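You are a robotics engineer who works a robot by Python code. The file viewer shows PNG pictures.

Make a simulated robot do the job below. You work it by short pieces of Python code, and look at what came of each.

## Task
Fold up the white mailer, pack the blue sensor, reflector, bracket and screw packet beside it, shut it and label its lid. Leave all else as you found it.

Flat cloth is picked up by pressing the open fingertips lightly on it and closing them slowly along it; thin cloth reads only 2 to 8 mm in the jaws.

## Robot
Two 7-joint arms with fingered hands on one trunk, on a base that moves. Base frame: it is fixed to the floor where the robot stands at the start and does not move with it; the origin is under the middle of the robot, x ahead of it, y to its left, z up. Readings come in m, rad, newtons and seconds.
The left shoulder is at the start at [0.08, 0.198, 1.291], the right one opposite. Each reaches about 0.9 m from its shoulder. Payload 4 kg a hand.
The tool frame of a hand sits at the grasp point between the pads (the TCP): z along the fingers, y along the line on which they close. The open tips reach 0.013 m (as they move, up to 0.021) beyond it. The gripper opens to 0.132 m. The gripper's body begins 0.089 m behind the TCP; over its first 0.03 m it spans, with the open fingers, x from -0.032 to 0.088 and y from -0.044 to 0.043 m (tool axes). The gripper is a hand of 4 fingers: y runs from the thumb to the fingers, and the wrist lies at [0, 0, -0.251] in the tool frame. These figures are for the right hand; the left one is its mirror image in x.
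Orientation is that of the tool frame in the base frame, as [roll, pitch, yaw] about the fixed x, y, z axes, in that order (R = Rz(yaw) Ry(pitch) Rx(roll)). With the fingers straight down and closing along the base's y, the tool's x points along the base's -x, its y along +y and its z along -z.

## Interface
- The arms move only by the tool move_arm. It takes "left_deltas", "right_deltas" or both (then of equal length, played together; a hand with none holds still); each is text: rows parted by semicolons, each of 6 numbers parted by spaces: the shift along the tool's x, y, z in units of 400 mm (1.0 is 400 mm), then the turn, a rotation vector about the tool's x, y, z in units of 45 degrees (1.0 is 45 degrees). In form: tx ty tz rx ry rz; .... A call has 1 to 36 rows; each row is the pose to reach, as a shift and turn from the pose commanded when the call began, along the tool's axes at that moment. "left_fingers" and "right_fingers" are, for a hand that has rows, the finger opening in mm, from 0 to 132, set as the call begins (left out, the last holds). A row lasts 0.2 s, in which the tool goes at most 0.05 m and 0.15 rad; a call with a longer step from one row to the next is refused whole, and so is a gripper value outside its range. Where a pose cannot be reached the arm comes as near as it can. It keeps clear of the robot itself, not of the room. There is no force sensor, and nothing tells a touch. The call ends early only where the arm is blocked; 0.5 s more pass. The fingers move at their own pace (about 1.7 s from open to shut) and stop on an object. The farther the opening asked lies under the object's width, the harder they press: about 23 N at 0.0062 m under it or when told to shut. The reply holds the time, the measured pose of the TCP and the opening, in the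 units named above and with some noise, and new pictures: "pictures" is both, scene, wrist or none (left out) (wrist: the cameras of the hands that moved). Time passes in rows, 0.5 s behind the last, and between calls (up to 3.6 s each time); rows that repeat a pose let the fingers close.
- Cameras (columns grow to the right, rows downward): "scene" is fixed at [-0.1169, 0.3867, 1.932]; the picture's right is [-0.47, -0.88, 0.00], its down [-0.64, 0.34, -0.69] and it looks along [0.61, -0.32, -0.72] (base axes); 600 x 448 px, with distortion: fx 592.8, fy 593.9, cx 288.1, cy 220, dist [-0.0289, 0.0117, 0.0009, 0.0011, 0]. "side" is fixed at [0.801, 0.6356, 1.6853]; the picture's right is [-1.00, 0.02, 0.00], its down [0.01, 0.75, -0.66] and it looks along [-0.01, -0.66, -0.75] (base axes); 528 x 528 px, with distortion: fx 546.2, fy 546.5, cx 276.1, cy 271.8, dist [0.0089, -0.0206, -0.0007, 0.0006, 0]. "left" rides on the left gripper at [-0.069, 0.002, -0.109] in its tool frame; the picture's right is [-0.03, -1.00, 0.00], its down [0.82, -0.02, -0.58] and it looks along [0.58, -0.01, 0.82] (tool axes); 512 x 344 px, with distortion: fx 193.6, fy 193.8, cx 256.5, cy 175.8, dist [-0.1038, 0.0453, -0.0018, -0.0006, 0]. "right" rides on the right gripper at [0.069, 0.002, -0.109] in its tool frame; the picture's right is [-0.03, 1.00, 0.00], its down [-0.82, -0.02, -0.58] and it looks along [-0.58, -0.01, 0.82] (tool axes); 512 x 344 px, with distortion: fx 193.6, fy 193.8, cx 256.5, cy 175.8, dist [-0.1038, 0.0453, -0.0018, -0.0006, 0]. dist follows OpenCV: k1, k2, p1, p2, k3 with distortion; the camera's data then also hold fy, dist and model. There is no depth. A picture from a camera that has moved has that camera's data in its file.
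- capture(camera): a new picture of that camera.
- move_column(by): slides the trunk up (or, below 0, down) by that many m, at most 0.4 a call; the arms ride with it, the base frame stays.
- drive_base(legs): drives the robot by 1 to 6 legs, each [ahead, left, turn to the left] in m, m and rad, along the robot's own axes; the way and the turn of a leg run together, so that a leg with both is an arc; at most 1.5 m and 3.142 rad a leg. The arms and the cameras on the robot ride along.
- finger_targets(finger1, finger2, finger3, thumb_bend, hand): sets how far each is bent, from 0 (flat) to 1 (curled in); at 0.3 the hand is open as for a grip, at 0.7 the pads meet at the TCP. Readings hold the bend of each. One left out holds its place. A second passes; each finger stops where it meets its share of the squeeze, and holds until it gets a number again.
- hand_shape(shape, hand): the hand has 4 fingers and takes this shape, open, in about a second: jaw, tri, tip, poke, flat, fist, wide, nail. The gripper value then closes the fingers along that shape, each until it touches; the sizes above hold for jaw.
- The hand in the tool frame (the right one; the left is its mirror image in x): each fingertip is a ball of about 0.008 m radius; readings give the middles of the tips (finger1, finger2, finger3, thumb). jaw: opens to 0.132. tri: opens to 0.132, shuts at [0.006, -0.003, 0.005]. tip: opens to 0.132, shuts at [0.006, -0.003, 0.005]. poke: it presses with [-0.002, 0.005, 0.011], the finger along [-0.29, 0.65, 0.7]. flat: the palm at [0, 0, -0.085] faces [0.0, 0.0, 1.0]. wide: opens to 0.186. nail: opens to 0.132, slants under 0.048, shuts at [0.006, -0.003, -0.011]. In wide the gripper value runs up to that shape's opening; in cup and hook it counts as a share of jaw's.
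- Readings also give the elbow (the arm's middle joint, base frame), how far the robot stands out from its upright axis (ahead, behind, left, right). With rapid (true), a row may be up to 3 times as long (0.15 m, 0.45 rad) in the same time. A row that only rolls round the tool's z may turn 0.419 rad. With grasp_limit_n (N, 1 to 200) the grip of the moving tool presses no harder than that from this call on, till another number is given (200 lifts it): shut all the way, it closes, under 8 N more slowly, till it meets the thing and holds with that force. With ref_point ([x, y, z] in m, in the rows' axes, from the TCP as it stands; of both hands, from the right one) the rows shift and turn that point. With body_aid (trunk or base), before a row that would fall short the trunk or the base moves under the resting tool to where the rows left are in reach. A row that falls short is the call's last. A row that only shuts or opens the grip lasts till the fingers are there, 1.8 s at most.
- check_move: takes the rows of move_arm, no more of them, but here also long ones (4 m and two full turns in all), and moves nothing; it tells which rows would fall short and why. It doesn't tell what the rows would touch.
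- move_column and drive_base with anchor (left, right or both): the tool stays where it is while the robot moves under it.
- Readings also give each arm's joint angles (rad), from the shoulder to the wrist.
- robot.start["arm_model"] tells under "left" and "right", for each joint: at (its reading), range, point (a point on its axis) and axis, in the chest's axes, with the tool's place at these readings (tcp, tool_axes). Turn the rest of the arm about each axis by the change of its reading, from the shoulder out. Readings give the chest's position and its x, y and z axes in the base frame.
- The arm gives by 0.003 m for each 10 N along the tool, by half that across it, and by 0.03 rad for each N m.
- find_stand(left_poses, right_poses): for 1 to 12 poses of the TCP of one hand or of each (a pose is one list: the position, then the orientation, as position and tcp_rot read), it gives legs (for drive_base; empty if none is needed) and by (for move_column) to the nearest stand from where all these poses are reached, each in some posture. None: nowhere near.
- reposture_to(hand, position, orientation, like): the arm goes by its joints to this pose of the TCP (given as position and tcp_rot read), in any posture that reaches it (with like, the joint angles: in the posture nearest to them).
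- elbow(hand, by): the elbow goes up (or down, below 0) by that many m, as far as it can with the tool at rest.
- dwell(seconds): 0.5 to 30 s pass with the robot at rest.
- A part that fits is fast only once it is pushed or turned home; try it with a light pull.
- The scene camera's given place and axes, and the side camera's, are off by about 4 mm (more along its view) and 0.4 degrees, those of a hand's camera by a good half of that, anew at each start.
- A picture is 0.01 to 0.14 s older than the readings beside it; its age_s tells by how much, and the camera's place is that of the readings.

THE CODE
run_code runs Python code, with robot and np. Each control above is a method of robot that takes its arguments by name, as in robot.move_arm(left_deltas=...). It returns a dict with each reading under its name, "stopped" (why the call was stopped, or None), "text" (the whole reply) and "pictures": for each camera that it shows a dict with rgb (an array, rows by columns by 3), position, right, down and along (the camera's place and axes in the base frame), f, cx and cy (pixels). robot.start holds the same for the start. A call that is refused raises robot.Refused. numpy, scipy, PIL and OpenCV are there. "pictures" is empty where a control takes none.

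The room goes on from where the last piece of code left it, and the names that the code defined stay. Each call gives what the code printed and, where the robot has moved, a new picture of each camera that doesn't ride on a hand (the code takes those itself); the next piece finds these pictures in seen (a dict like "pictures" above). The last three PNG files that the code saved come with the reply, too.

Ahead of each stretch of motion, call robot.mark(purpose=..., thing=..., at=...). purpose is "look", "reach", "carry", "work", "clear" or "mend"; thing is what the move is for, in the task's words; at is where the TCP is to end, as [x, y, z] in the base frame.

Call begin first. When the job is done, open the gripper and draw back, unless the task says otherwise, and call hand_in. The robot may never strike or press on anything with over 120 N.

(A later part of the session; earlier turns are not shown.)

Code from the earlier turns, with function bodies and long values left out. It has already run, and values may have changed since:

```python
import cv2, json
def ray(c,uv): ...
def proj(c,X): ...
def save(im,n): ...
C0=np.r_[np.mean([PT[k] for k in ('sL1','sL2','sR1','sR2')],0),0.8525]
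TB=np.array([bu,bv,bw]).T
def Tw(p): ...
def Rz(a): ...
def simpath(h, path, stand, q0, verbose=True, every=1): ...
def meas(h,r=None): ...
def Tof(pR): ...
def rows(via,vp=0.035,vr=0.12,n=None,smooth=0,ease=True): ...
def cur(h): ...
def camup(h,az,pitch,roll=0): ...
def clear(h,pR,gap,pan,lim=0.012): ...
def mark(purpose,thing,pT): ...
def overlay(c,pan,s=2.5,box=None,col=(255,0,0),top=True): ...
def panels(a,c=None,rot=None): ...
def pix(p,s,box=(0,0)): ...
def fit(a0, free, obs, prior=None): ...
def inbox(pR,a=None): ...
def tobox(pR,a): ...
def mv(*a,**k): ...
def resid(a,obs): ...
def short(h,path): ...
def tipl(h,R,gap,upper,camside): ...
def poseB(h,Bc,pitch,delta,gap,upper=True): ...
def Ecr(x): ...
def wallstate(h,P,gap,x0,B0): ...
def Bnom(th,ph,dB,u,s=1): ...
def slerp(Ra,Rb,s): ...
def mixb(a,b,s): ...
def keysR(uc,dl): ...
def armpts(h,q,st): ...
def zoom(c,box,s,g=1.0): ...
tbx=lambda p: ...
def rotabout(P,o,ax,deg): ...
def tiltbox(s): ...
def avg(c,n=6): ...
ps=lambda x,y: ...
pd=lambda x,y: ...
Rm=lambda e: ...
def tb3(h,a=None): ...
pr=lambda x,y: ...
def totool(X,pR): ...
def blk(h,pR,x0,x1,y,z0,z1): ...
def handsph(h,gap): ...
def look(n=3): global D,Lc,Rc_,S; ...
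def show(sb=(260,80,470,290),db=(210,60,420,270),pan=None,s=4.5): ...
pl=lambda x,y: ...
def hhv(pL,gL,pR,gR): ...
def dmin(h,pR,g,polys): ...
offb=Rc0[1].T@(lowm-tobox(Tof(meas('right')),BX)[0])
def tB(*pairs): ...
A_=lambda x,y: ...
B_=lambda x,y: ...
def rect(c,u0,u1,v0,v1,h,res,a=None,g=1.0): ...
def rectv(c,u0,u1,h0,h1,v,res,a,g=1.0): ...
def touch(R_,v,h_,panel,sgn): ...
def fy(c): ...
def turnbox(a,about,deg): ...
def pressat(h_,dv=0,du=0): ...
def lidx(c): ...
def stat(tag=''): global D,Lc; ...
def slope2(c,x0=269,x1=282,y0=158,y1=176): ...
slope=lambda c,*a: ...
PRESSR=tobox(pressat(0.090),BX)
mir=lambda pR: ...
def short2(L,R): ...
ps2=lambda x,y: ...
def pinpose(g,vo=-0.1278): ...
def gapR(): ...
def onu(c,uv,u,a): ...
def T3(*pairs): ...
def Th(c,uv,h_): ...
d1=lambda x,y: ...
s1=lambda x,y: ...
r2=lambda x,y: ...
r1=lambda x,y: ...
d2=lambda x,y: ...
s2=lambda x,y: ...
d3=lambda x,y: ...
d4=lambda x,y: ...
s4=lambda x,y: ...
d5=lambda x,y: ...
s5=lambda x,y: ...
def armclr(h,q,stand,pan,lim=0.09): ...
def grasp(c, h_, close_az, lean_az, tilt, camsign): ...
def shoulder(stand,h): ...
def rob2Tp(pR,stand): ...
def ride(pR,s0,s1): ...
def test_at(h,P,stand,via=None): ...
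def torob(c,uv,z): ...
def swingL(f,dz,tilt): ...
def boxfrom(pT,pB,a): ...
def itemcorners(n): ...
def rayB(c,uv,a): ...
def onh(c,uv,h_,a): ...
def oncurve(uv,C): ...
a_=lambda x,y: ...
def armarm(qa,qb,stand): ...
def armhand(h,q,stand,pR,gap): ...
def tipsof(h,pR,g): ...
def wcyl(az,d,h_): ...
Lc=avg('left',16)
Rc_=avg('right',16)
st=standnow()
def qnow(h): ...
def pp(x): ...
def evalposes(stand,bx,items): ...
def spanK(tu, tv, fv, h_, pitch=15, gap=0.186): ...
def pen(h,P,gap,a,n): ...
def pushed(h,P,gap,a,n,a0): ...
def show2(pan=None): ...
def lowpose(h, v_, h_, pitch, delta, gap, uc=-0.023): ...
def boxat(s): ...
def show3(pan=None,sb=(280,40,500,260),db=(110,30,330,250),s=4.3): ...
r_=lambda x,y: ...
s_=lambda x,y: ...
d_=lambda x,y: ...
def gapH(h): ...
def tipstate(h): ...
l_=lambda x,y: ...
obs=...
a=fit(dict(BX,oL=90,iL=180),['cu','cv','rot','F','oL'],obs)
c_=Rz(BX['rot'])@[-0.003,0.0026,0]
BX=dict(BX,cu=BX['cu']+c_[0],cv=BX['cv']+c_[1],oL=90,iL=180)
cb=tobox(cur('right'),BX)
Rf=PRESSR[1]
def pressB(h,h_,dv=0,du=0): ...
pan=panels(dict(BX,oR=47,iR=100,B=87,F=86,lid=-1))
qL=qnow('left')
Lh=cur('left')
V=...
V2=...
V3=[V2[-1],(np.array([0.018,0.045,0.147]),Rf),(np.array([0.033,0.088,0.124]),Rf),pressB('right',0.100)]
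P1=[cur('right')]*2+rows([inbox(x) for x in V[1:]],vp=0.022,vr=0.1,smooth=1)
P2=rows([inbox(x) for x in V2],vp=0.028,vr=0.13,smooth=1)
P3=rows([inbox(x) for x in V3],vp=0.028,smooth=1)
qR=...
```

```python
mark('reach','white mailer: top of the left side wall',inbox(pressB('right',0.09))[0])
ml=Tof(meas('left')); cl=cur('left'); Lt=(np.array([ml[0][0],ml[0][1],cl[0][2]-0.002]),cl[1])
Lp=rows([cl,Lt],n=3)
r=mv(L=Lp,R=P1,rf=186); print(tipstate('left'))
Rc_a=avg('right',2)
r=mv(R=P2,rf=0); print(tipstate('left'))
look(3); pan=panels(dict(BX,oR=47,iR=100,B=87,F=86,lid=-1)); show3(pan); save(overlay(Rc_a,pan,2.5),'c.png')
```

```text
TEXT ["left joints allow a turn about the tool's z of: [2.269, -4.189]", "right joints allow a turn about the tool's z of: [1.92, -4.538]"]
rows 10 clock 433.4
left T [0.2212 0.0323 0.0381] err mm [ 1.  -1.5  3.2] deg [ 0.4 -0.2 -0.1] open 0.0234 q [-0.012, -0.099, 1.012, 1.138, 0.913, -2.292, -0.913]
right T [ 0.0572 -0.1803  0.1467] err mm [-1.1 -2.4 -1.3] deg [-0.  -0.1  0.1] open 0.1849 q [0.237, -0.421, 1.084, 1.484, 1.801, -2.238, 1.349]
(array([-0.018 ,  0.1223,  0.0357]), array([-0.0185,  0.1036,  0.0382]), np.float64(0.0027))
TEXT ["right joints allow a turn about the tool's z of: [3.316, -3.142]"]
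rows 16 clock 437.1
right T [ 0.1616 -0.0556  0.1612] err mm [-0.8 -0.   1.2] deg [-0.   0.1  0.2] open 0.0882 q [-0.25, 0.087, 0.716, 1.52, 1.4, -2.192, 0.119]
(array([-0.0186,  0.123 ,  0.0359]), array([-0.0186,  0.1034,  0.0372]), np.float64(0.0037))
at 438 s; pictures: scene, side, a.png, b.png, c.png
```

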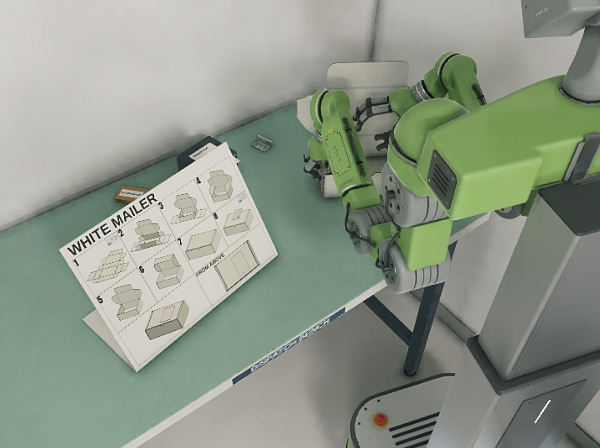

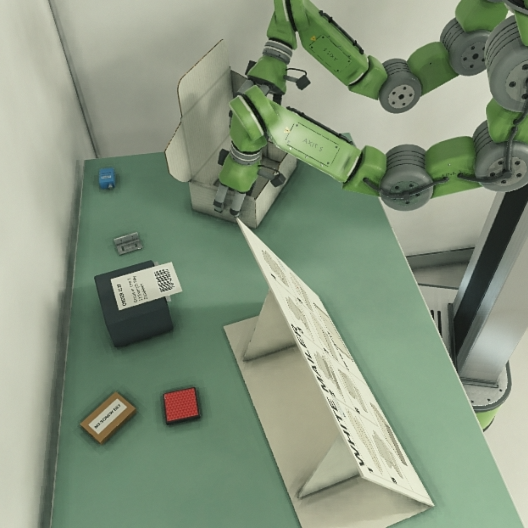

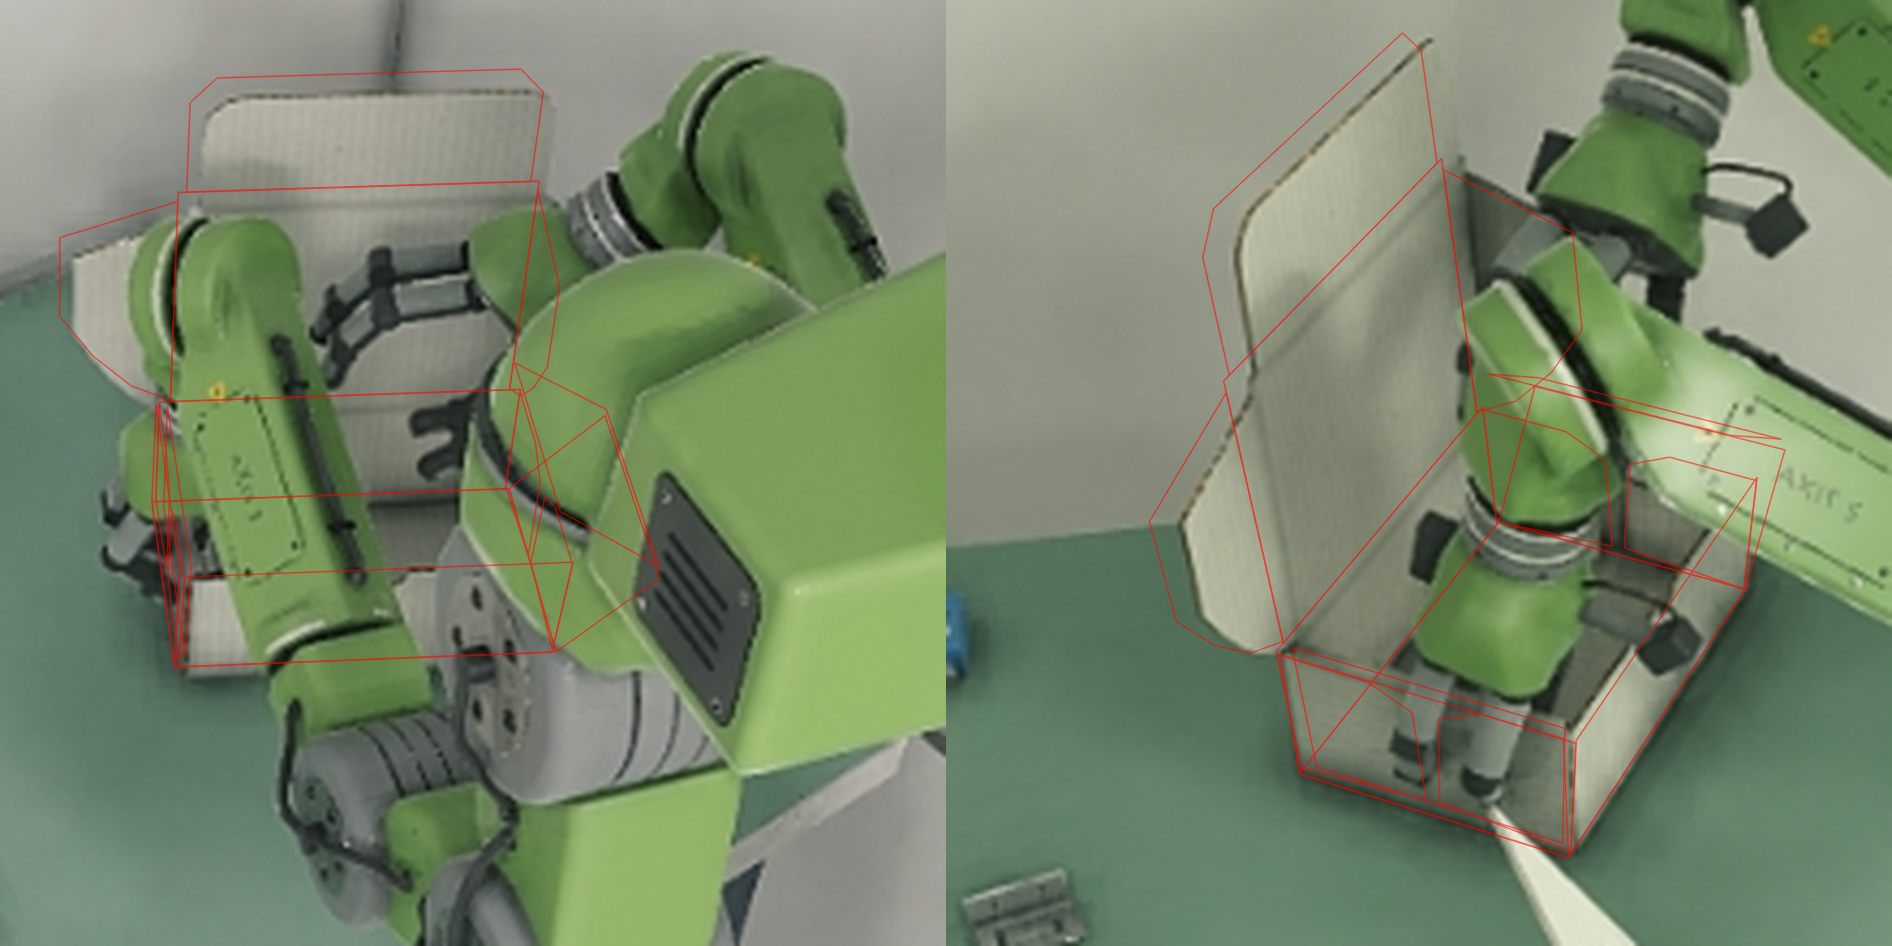

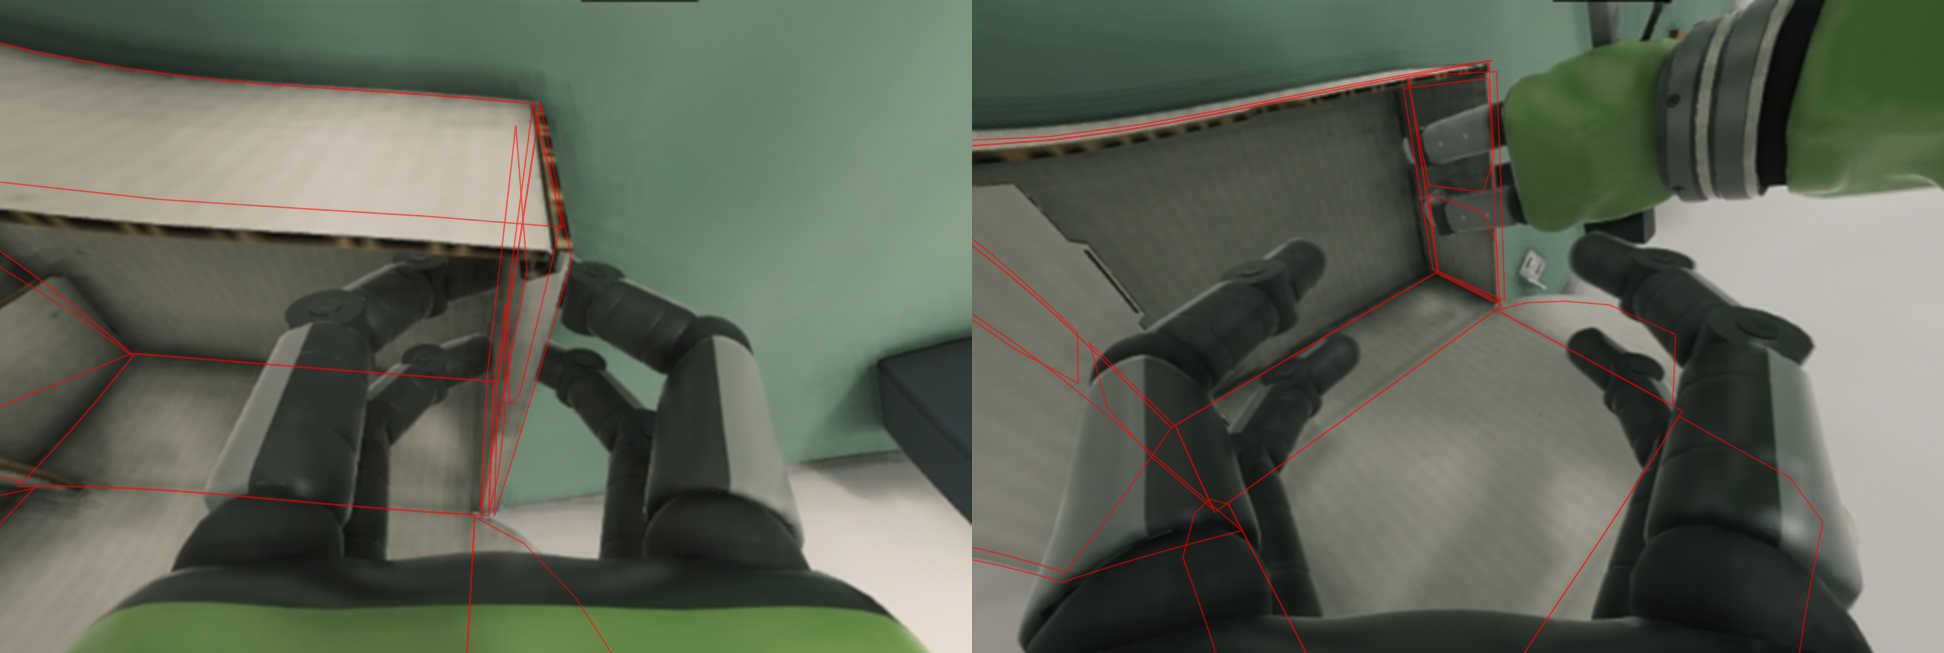

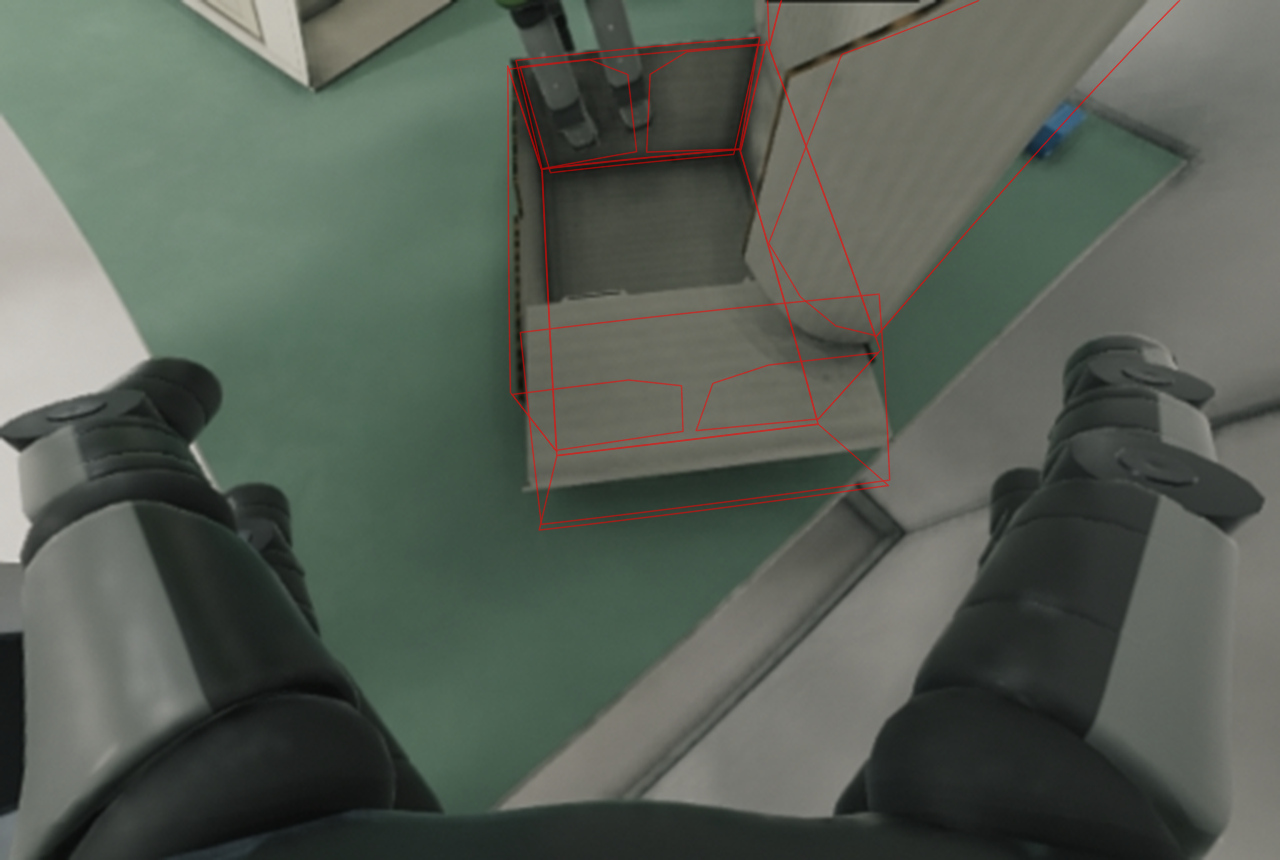

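```python
r=mv(R=[cur('right')],rf=0); print(r['right_bend'],r['right_opening'])
if r['right_opening']>0.012: r=mv(R=[cur('right')],rf=0); print(r['right_bend'],r['right_opening'])
if r['right_opening']<0.012:
    r=mv(R=P3); print(tb3('right'),tipstate('left'))
look(3); pan=panels(BX); save(overlay(Rc_,pan,3.6),'a.png'); save(zoom(Lc,(130,20,400,330),4.5),'b.png')
```

```text
TEXT ["right joints allow a turn about the tool's z of: [3.316, -3.142]"]
rows 1 clock 441.0
right T [ 0.1621 -0.056   0.1605] err mm [-0.2 -0.5  0.5] deg [-0.   0.1  0.1] open 0.0001 q [-0.25, 0.084, 0.717, 1.524, 1.398, -2.192, 0.12]
[0.71, 0.71, 0.72, 0.7] 0.0001
TEXT ["right joints allow a turn about the tool's z of: [3.316, -2.793]"]
rows 7 clock 442.9
right T [0.2657 0.0074 0.1075] err mm [-2.1  3.3  1.1] deg [-0.   0.1  0.1] open 0.0001 q [-0.393, 0.435, 0.426, 1.18, 1.084, -1.754, -0.169]
[[0.0148 0.1197 0.1079]
 [0.0503 0.118  0.1085]
 [0.0498 0.1105 0.1008]
 [0.0148 0.1133 0.1019]] (array([-0.0194,  0.122 ,  0.0357]), array([-0.0184,  0.1028,  0.0368]), np.float64(0.0032))
at 443 s; pictures: scene, side, a.png, b.png
```

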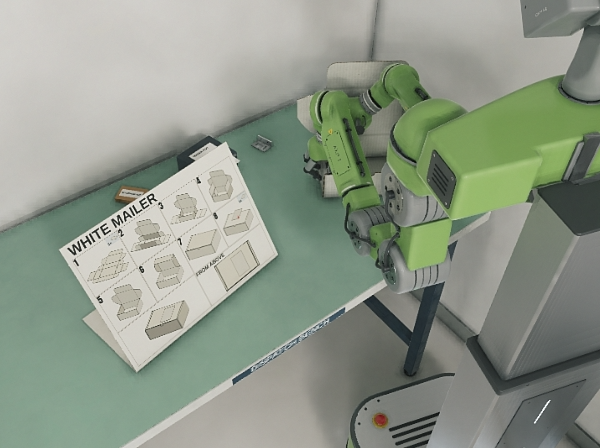

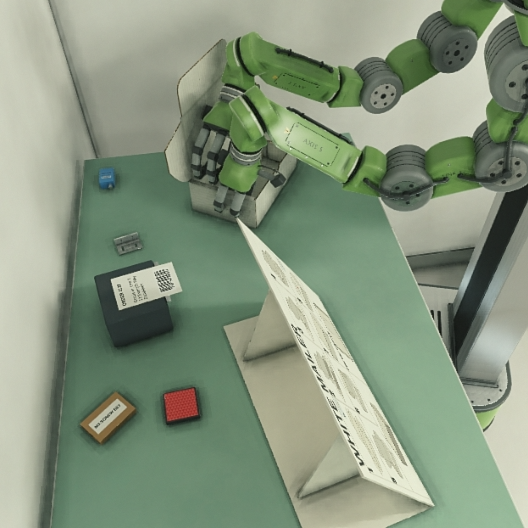

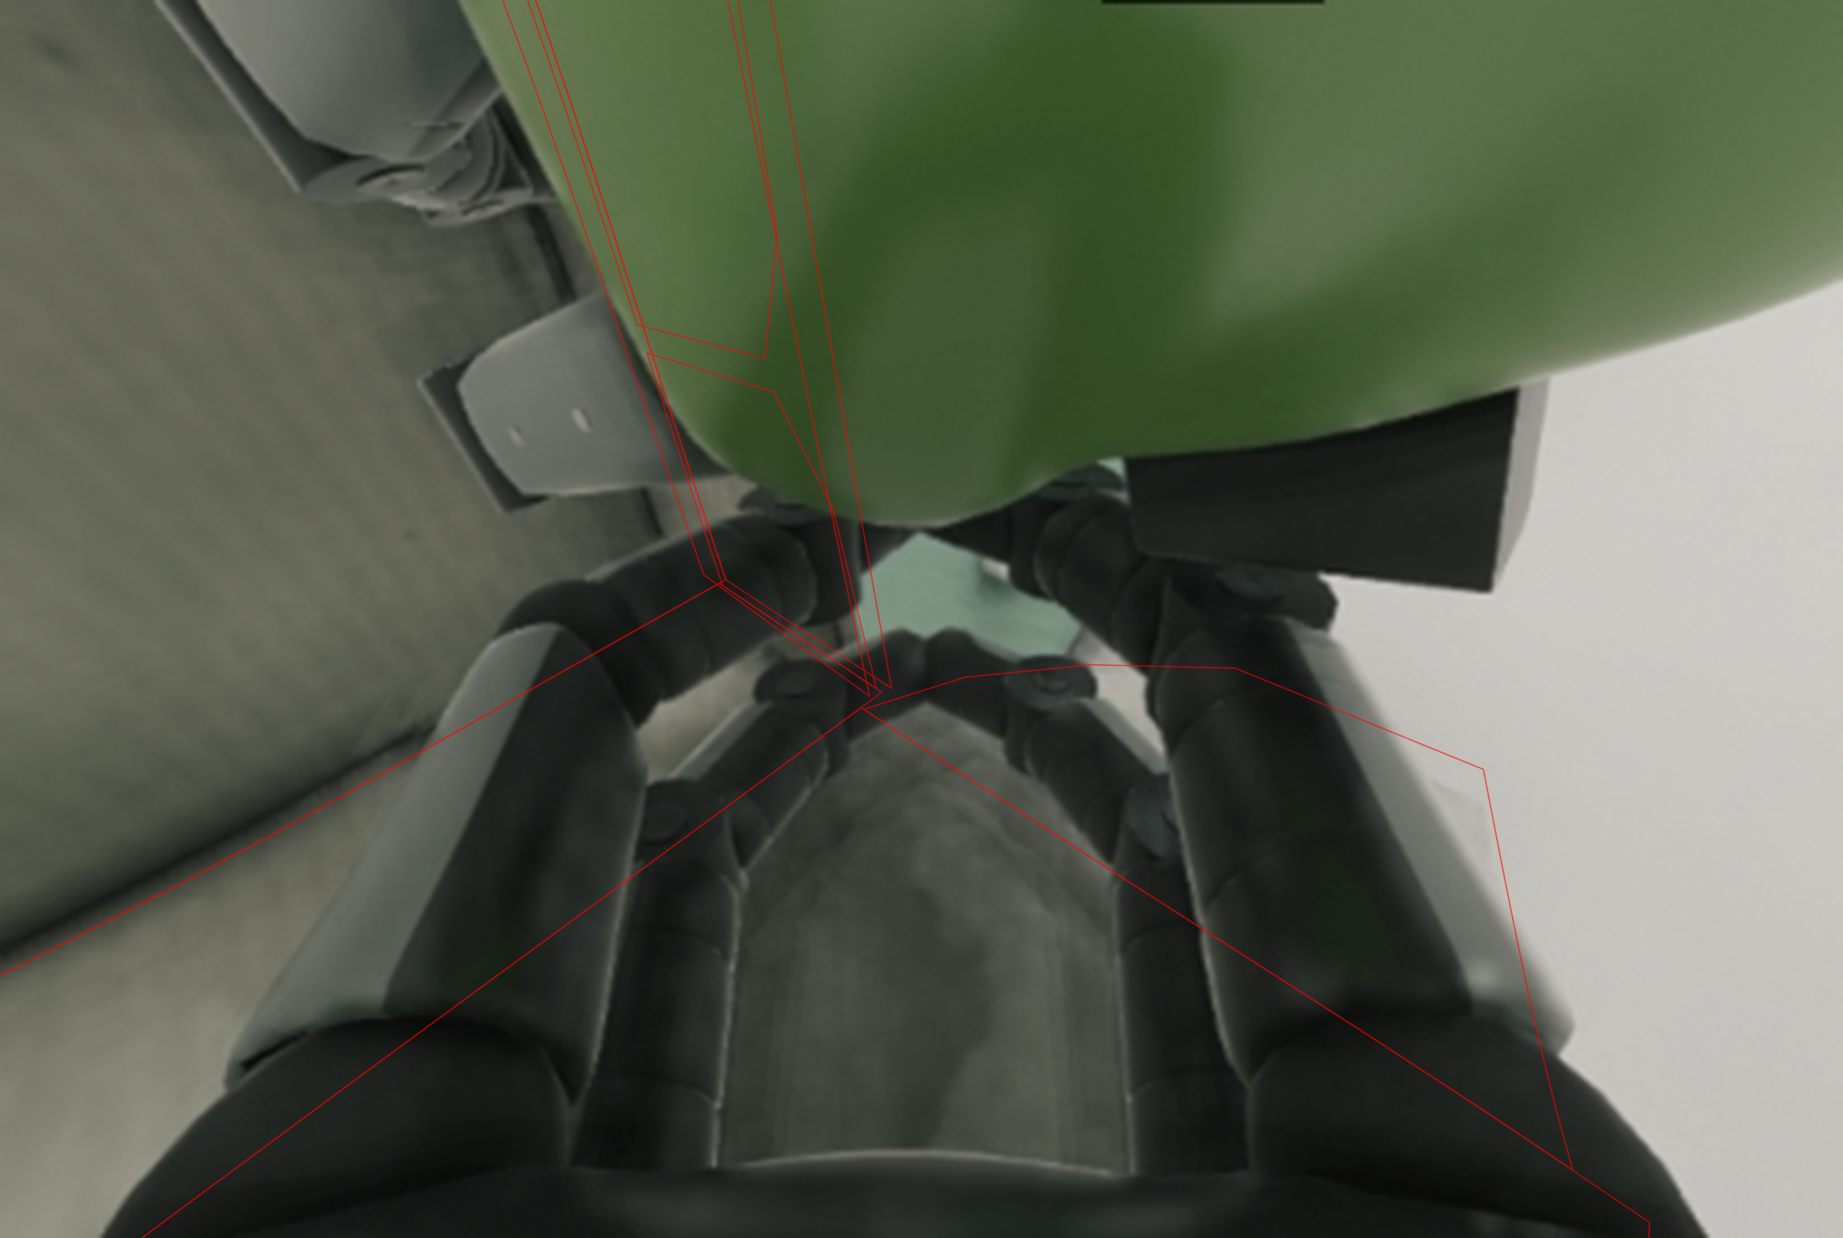

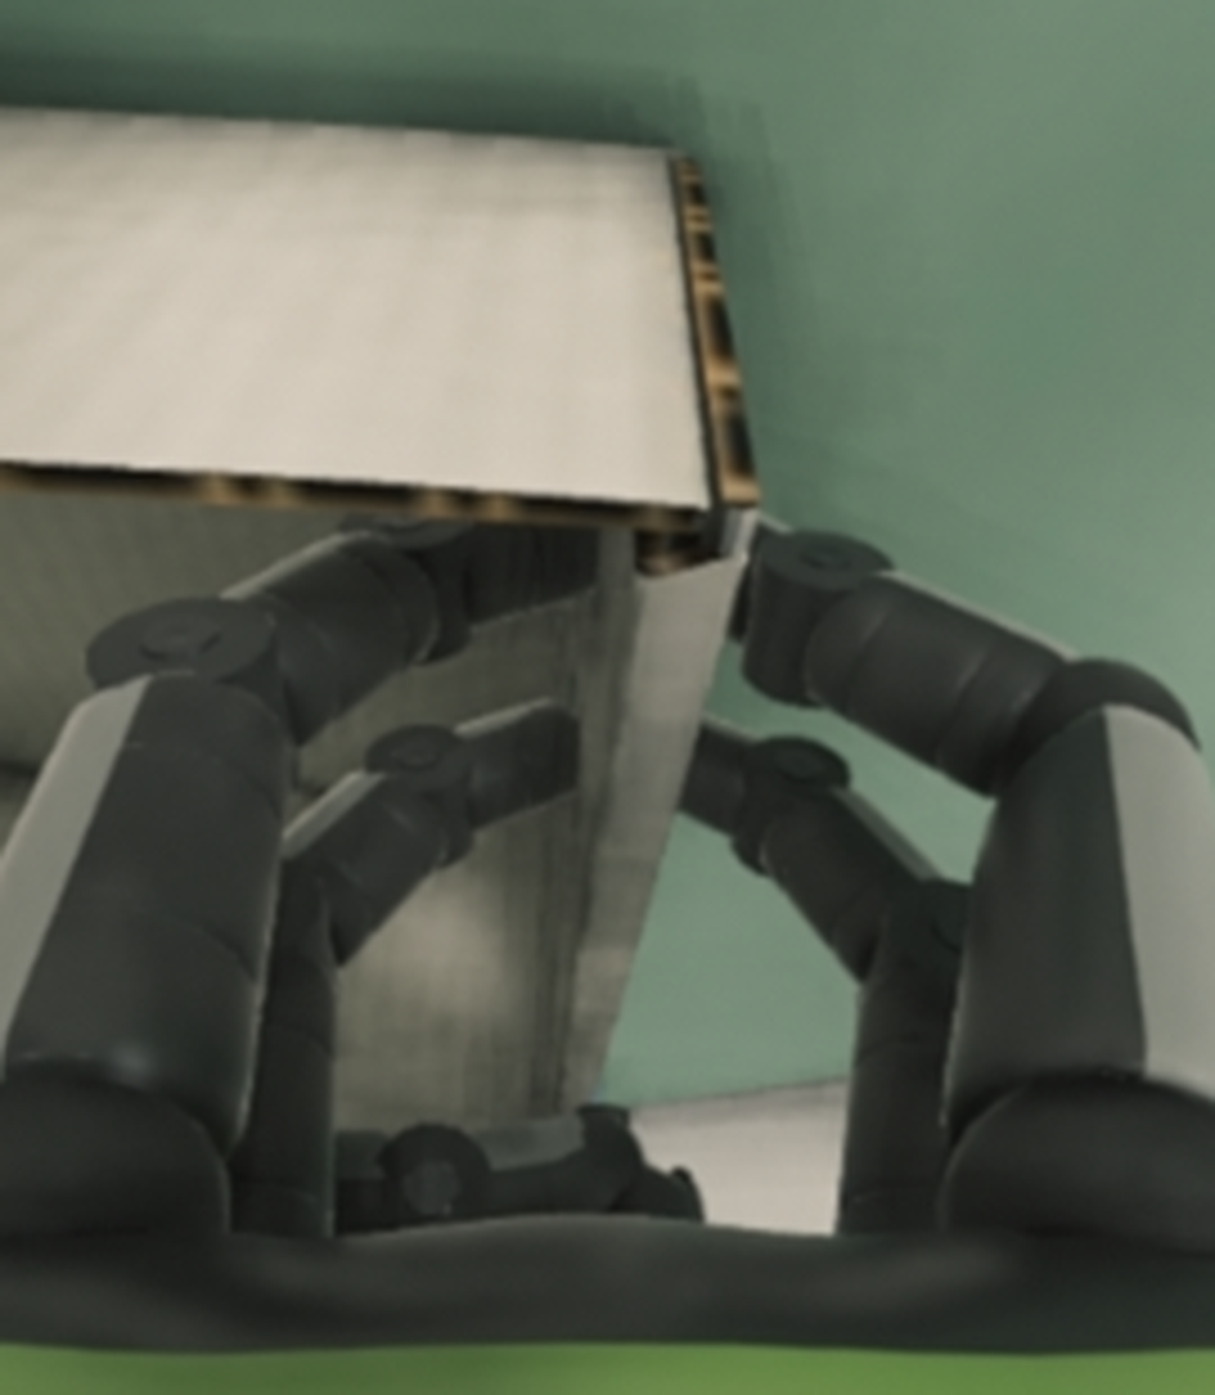

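```python
mark('work','white mailer: press the left wall tabs home',inbox(pressB('right',0.088))[0])
Lc_0=Lc
cl=cur('left'); Lp=rows([cl,(cl[0]+[0,0,-0.002],cl[1])],n=5)
PA=rows([cur('right'),inbox(pressB('right',0.091,-0.002)),inbox(pressB('right',0.074,0.002))],n=5)
r=mv(L=Lp,R=PA); print(tb3('right'),tipstate('left'))
look(4); save(np.hstack([zoom(Lc_0,(230,100,330,300),7),zoom(Lc,(230,100,330,300),7)]),'b.png'); save(zoom(Rc_,(100,20,300,220),7,1.4),'a.png')
```

```text
TEXT ["left joints allow a turn about the tool's z of: [2.269, -4.189]", "right joints allow a turn about the tool's z of: [3.316, -2.793]"]
rows 5 clock 444.2
left T [0.2207 0.0335 0.037 ] err mm [ 0.5 -0.3  4.1] deg [ 0.3 -0.4  0. ] open 0.0237 q [-0.009, -0.096, 1.005, 1.14, 0.908, -2.279, -0.92]
right T [0.2665 0.0036 0.0925] err mm [-2.5 -2.1 12.1] deg [ 0.2 -0.5 -0. ] open 0.0001 q [-0.387, 0.428, 0.4, 1.169, 1.066, -1.695, -0.223]
[[0.0173 0.1182 0.0924]
 [0.0532 0.1154 0.0937]
 [0.0525 0.1073 0.0879]
 [0.0162 0.1111 0.087 ]] (array([-0.0206,  0.1222,  0.0351]), array([-0.0192,  0.103 ,  0.0354]), np.float64(0.0032))
at 444 s; pictures: scene, side, b.png, a.png
```

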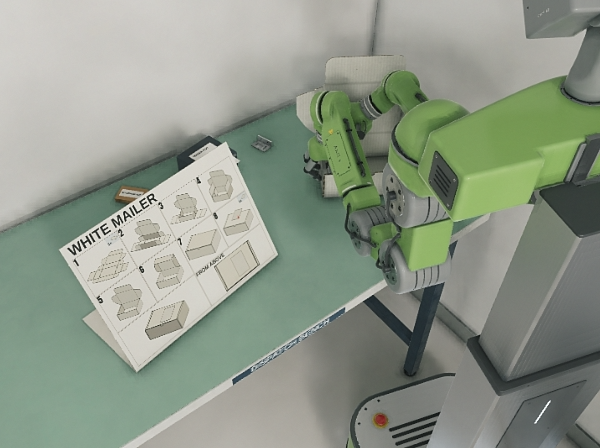

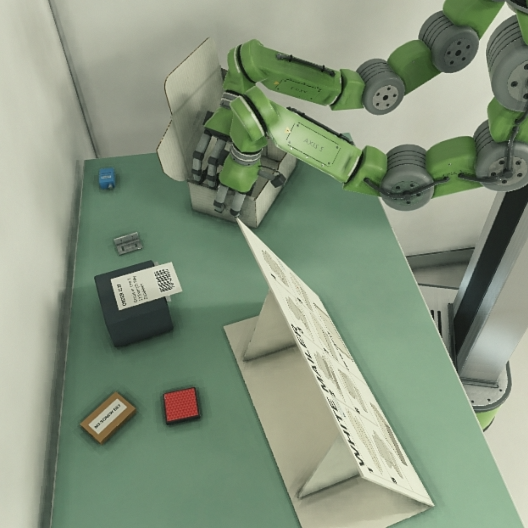

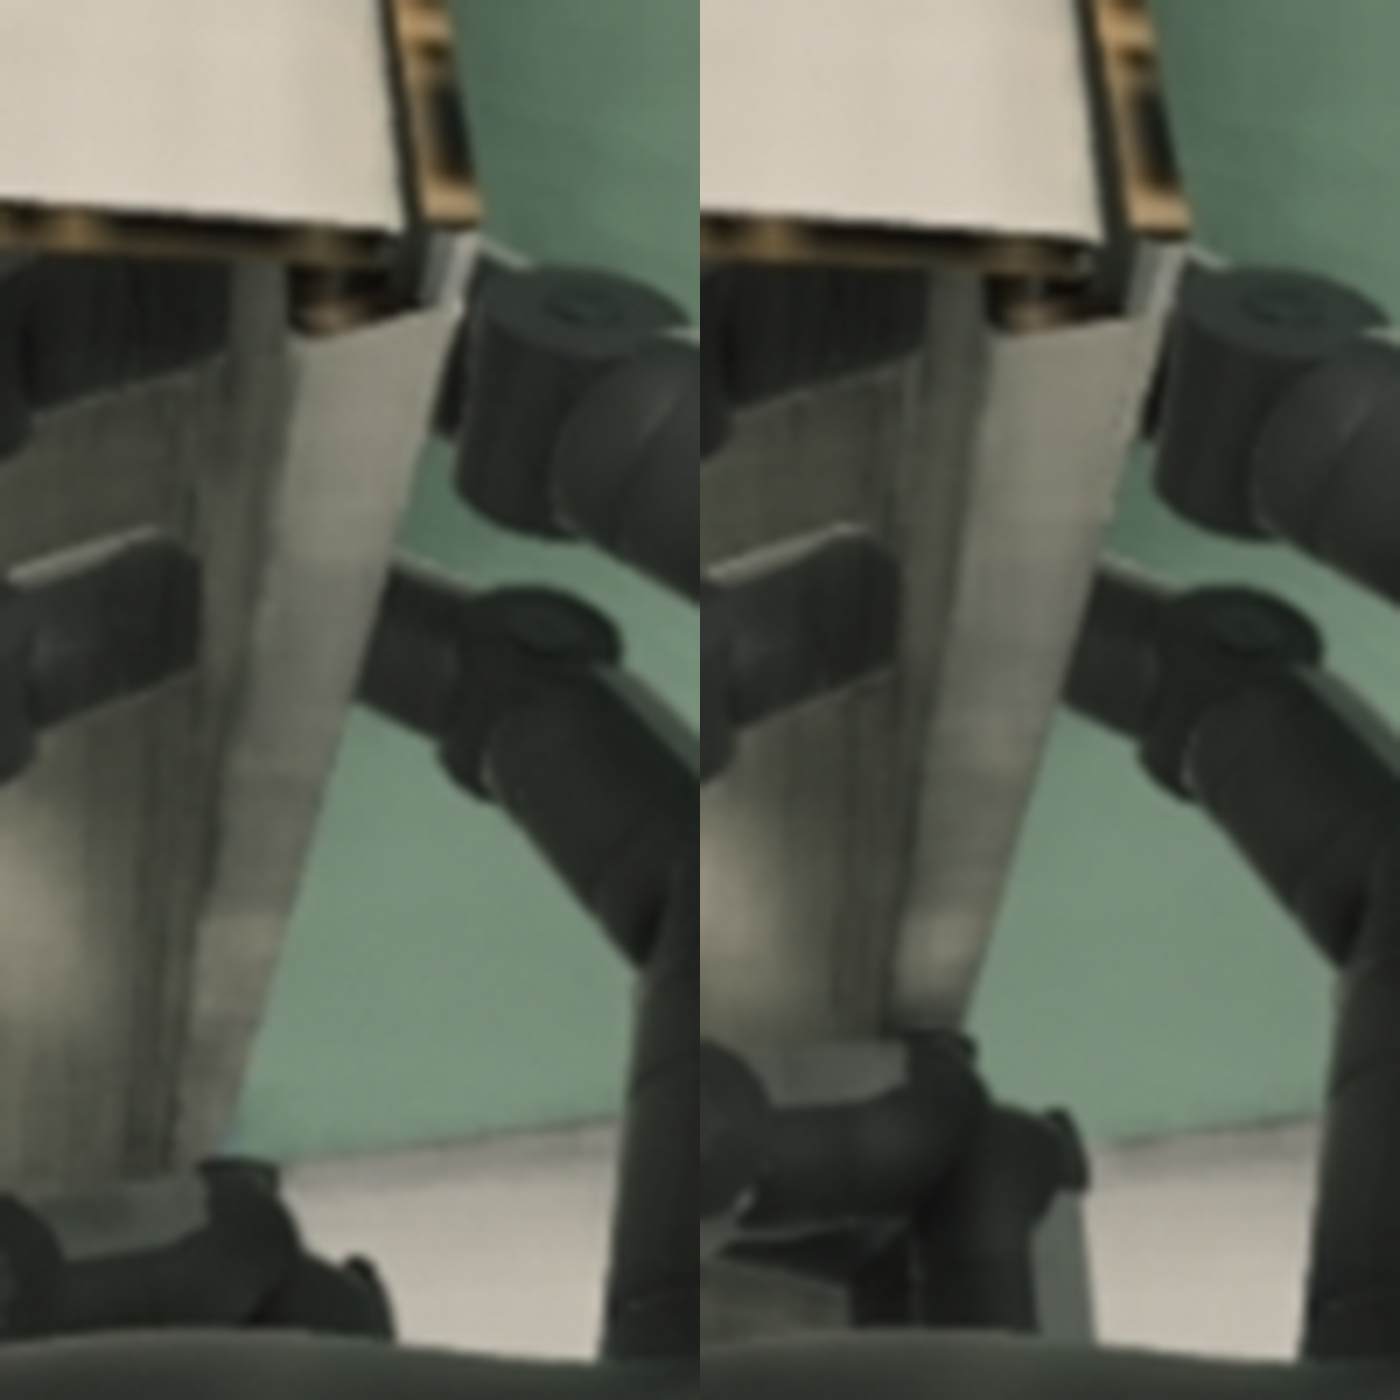

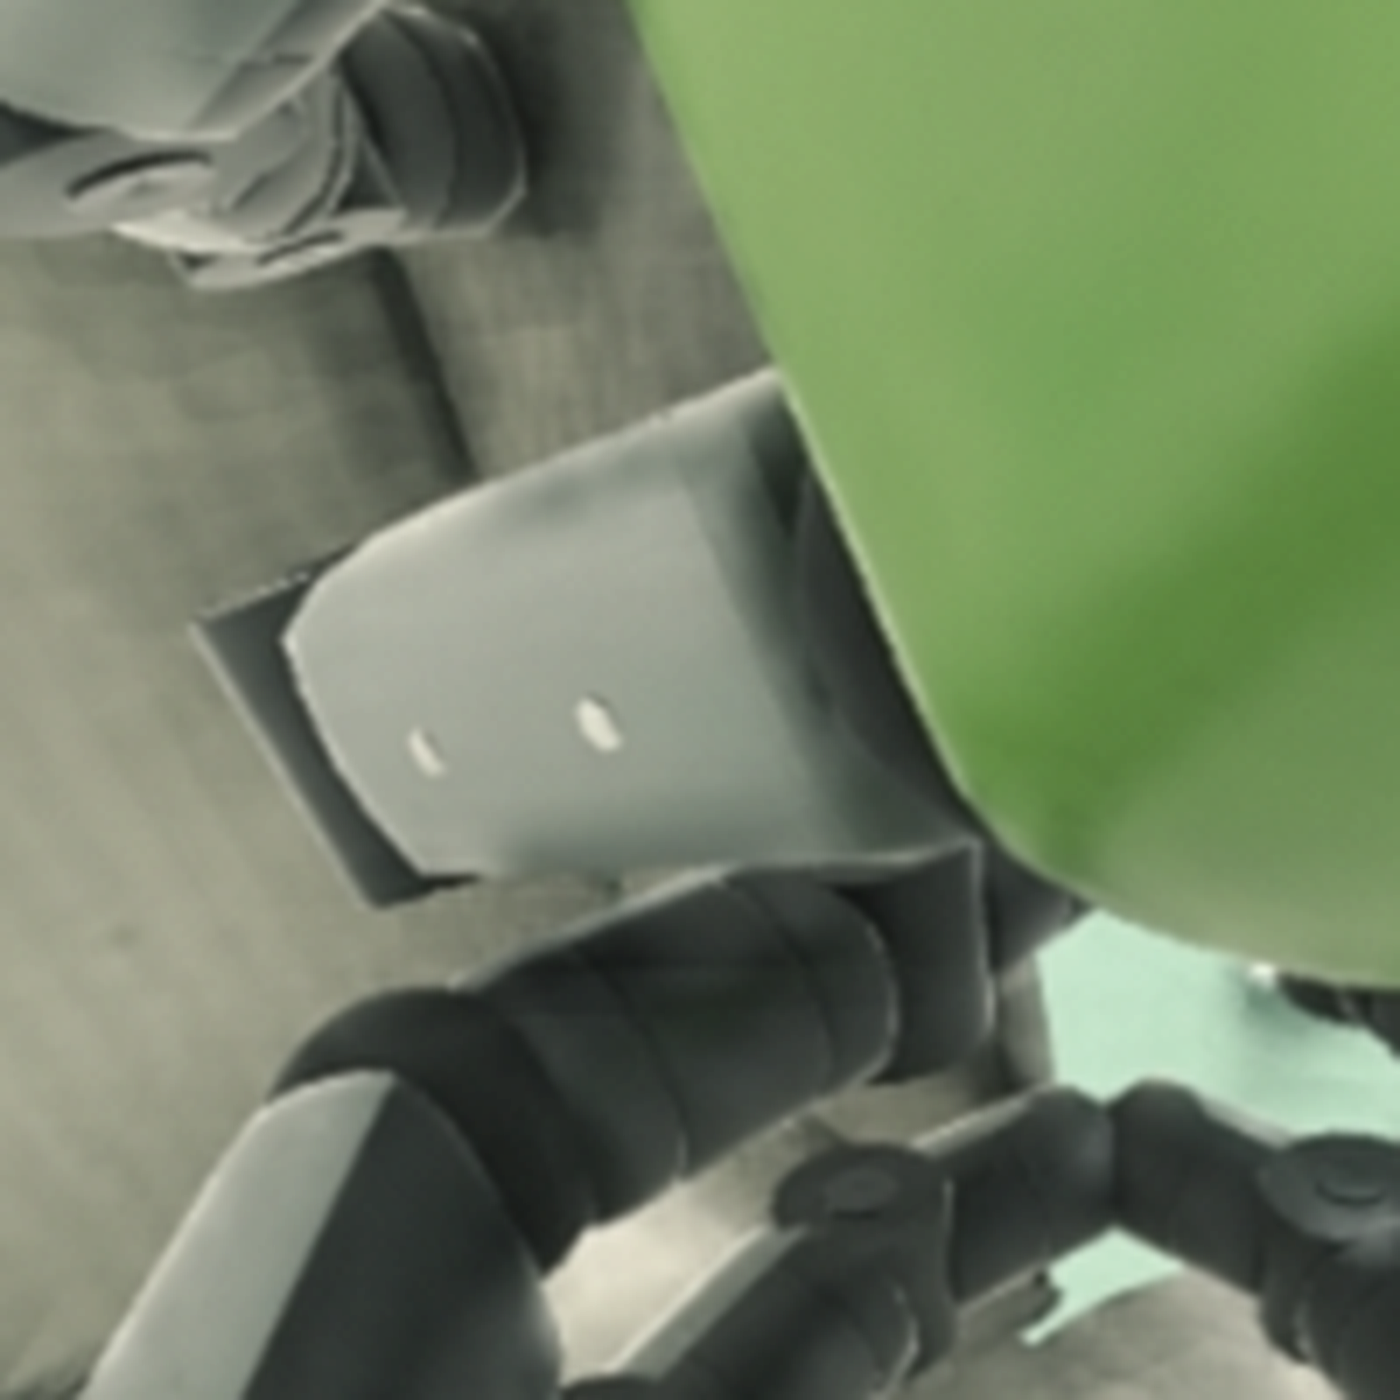

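```python
def stripslope(c,inner,outer,s=1,a=None):
    a=a or BX; out=[]
    for uv in (inner,outer):
        o_,d=ray(c,uv); o_=TB.T@(o_-C0); d=TB.T@d; R_=Rz(-a['rot']); o_=R_@(o_-[a['cu'],a['cv'],0]); d=R_@d
        t=(-0.075-o_[0])/d[0]; out.append(o_+d*t)
    return np.round(out,4).tolist(),o_
b_=lambda x,y:pix((x%700,y),7,(230,100))
print(stripslope(Lc_0,b_(300,347),b_(455,303))); print(stripslope(Lc,b_(1000,335),b_(1160,312)))
for sl in (0,10,20,30):
    pts_=[np.array([-0.075,0.1175,0.0795])+np.array([0,-np.cos(np.radians(sl)),np.sin(np.radians(sl))])*t+np.array([0,np.sin(np.radians(sl)),np.cos(np.radians(sl))])*0.00125 for t in (0.0063,0)]
    q_=proj(Lc,np.array([Tw(inbox((p,np.eye(3)))[0]) for p in pts_])); print(sl,np.round((q_-[230,100])*7),np.round((q_[0]-q_[1])*7))
```

```text
([[-0.075, 0.1099, 0.0821], [-0.075, 0.1173, 0.0781]], array([-0.115 ,  0.1039,  0.1279]))
([[-0.075, 0.1108, 0.0822], [-0.075, 0.1182, 0.0797]], array([-0.1142,  0.1047,  0.1278]))
0 [[305. 311.]
 [444. 322.]] [-139.  -11.]
10 [[313. 327.]
 [448. 322.]] [-136.    5.]
20 [[324. 343.]
 [453. 322.]] [-128.   21.]
30 [[340. 358.]
 [457. 321.]] [-117.   37.]
at 444 s; pictures: none, as the robot has not moved
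```

```python
print(slope2(Lc_0,274,288,140,158),slope2(Lc,274,288,140,158))
ims=[]
for k in ['Lc0','Lc_before','Lc_pre','Lc_p2','Lc_','La','RcP','RcA','Rc_p','Rc_p2','Rc_pre','Rc_before']:
    c=globals().get(k)
    if isinstance(c,dict) and 'rgb' in c:
        im=zoom(c,(190,90,330,230),3.2).copy(); cv2.putText(im,k,(5,20),0,0.7,(255,0,0),2); ims.append(im)
while len(ims)%4: ims.append(ims[0]*0)
save(np.vstack([np.hstack(ims[i:i+4]) for i in range(0,len(ims),4)]),'a.png')
```

```text
14.7 9.2
at 444 s; pictures: a.png
```

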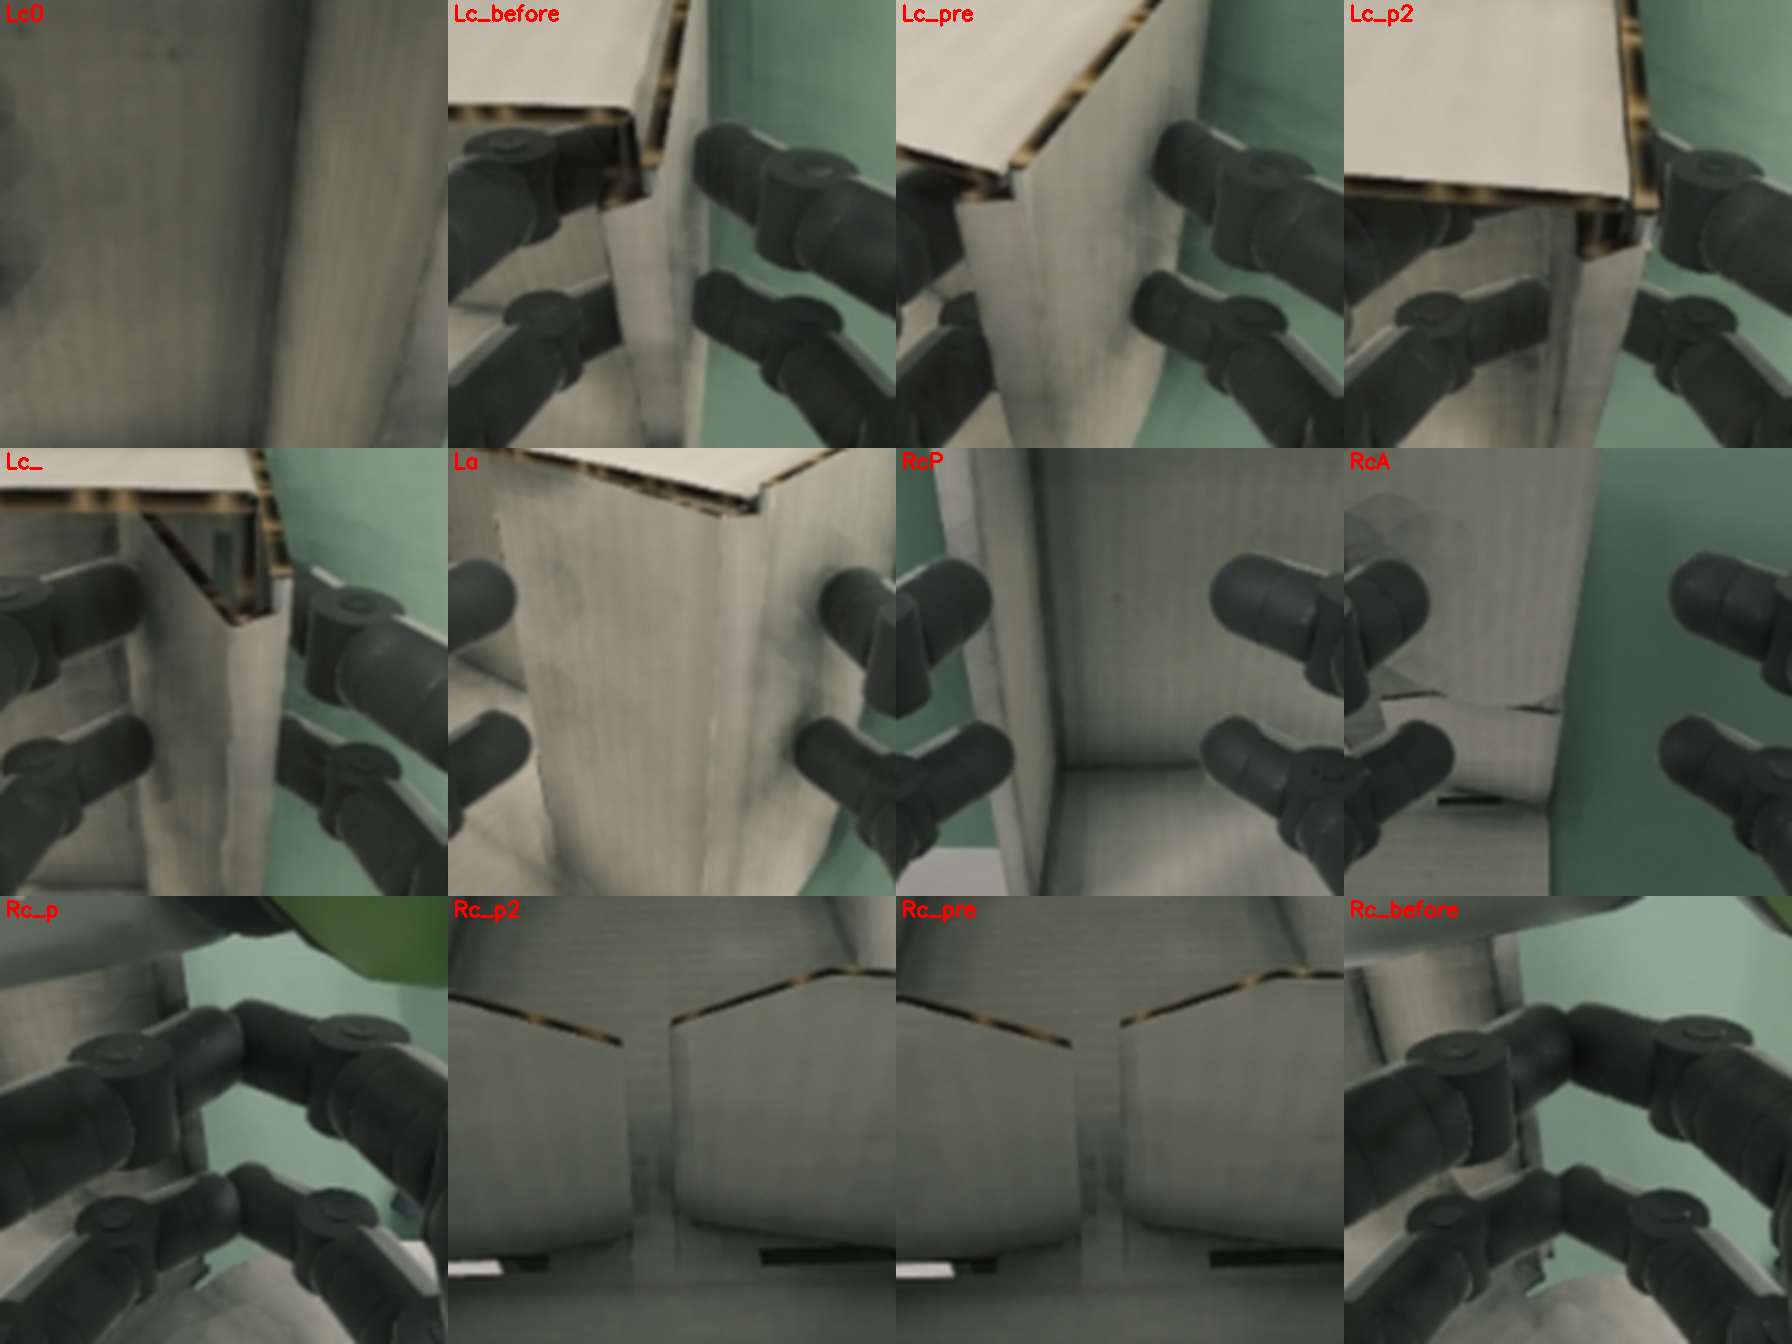

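```python
def slopeL(c=None):
    c=c or avg('left',4); return slope2(c,274,288,140,158),c
cl=cur('left'); ml=Tof(meas('left')); Lt=(cl[0]+[0,0,0.003],cl[1])
r=mv(L=[Lt,Lt,Lt],lf=0,grasp_limit_n=4); print(tipstate('left'),r['left_bend'],tb3('right')[2:].mean(0))
s1_,Lc1=slopeL(); print(s1_)
save(np.hstack([zoom(Lc,(230,100,330,300),7),zoom(Lc1,(230,100,330,300),7)]),'b.png')
```

```text
TEXT ["left joints allow a turn about the tool's z of: [2.269, -4.189]"]
rows 3 clock 445.4
left T [0.2206 0.0334 0.0385] err mm [ 0.4 -0.4  2.6] deg [ 0.1 -0.2  0.1] open 0.0241 q [-0.01, -0.099, 1.009, 1.141, 0.909, -2.279, -0.916]
(array([-0.02  ,  0.1254,  0.0353]), array([-0.019 ,  0.1005,  0.0362]), np.float64(0.009)) [0.71, 0.71, 0.65, 0.6] [0.0345 0.1097 0.087 ]
-4.6
at 445 s; pictures: scene, side, b.png
```

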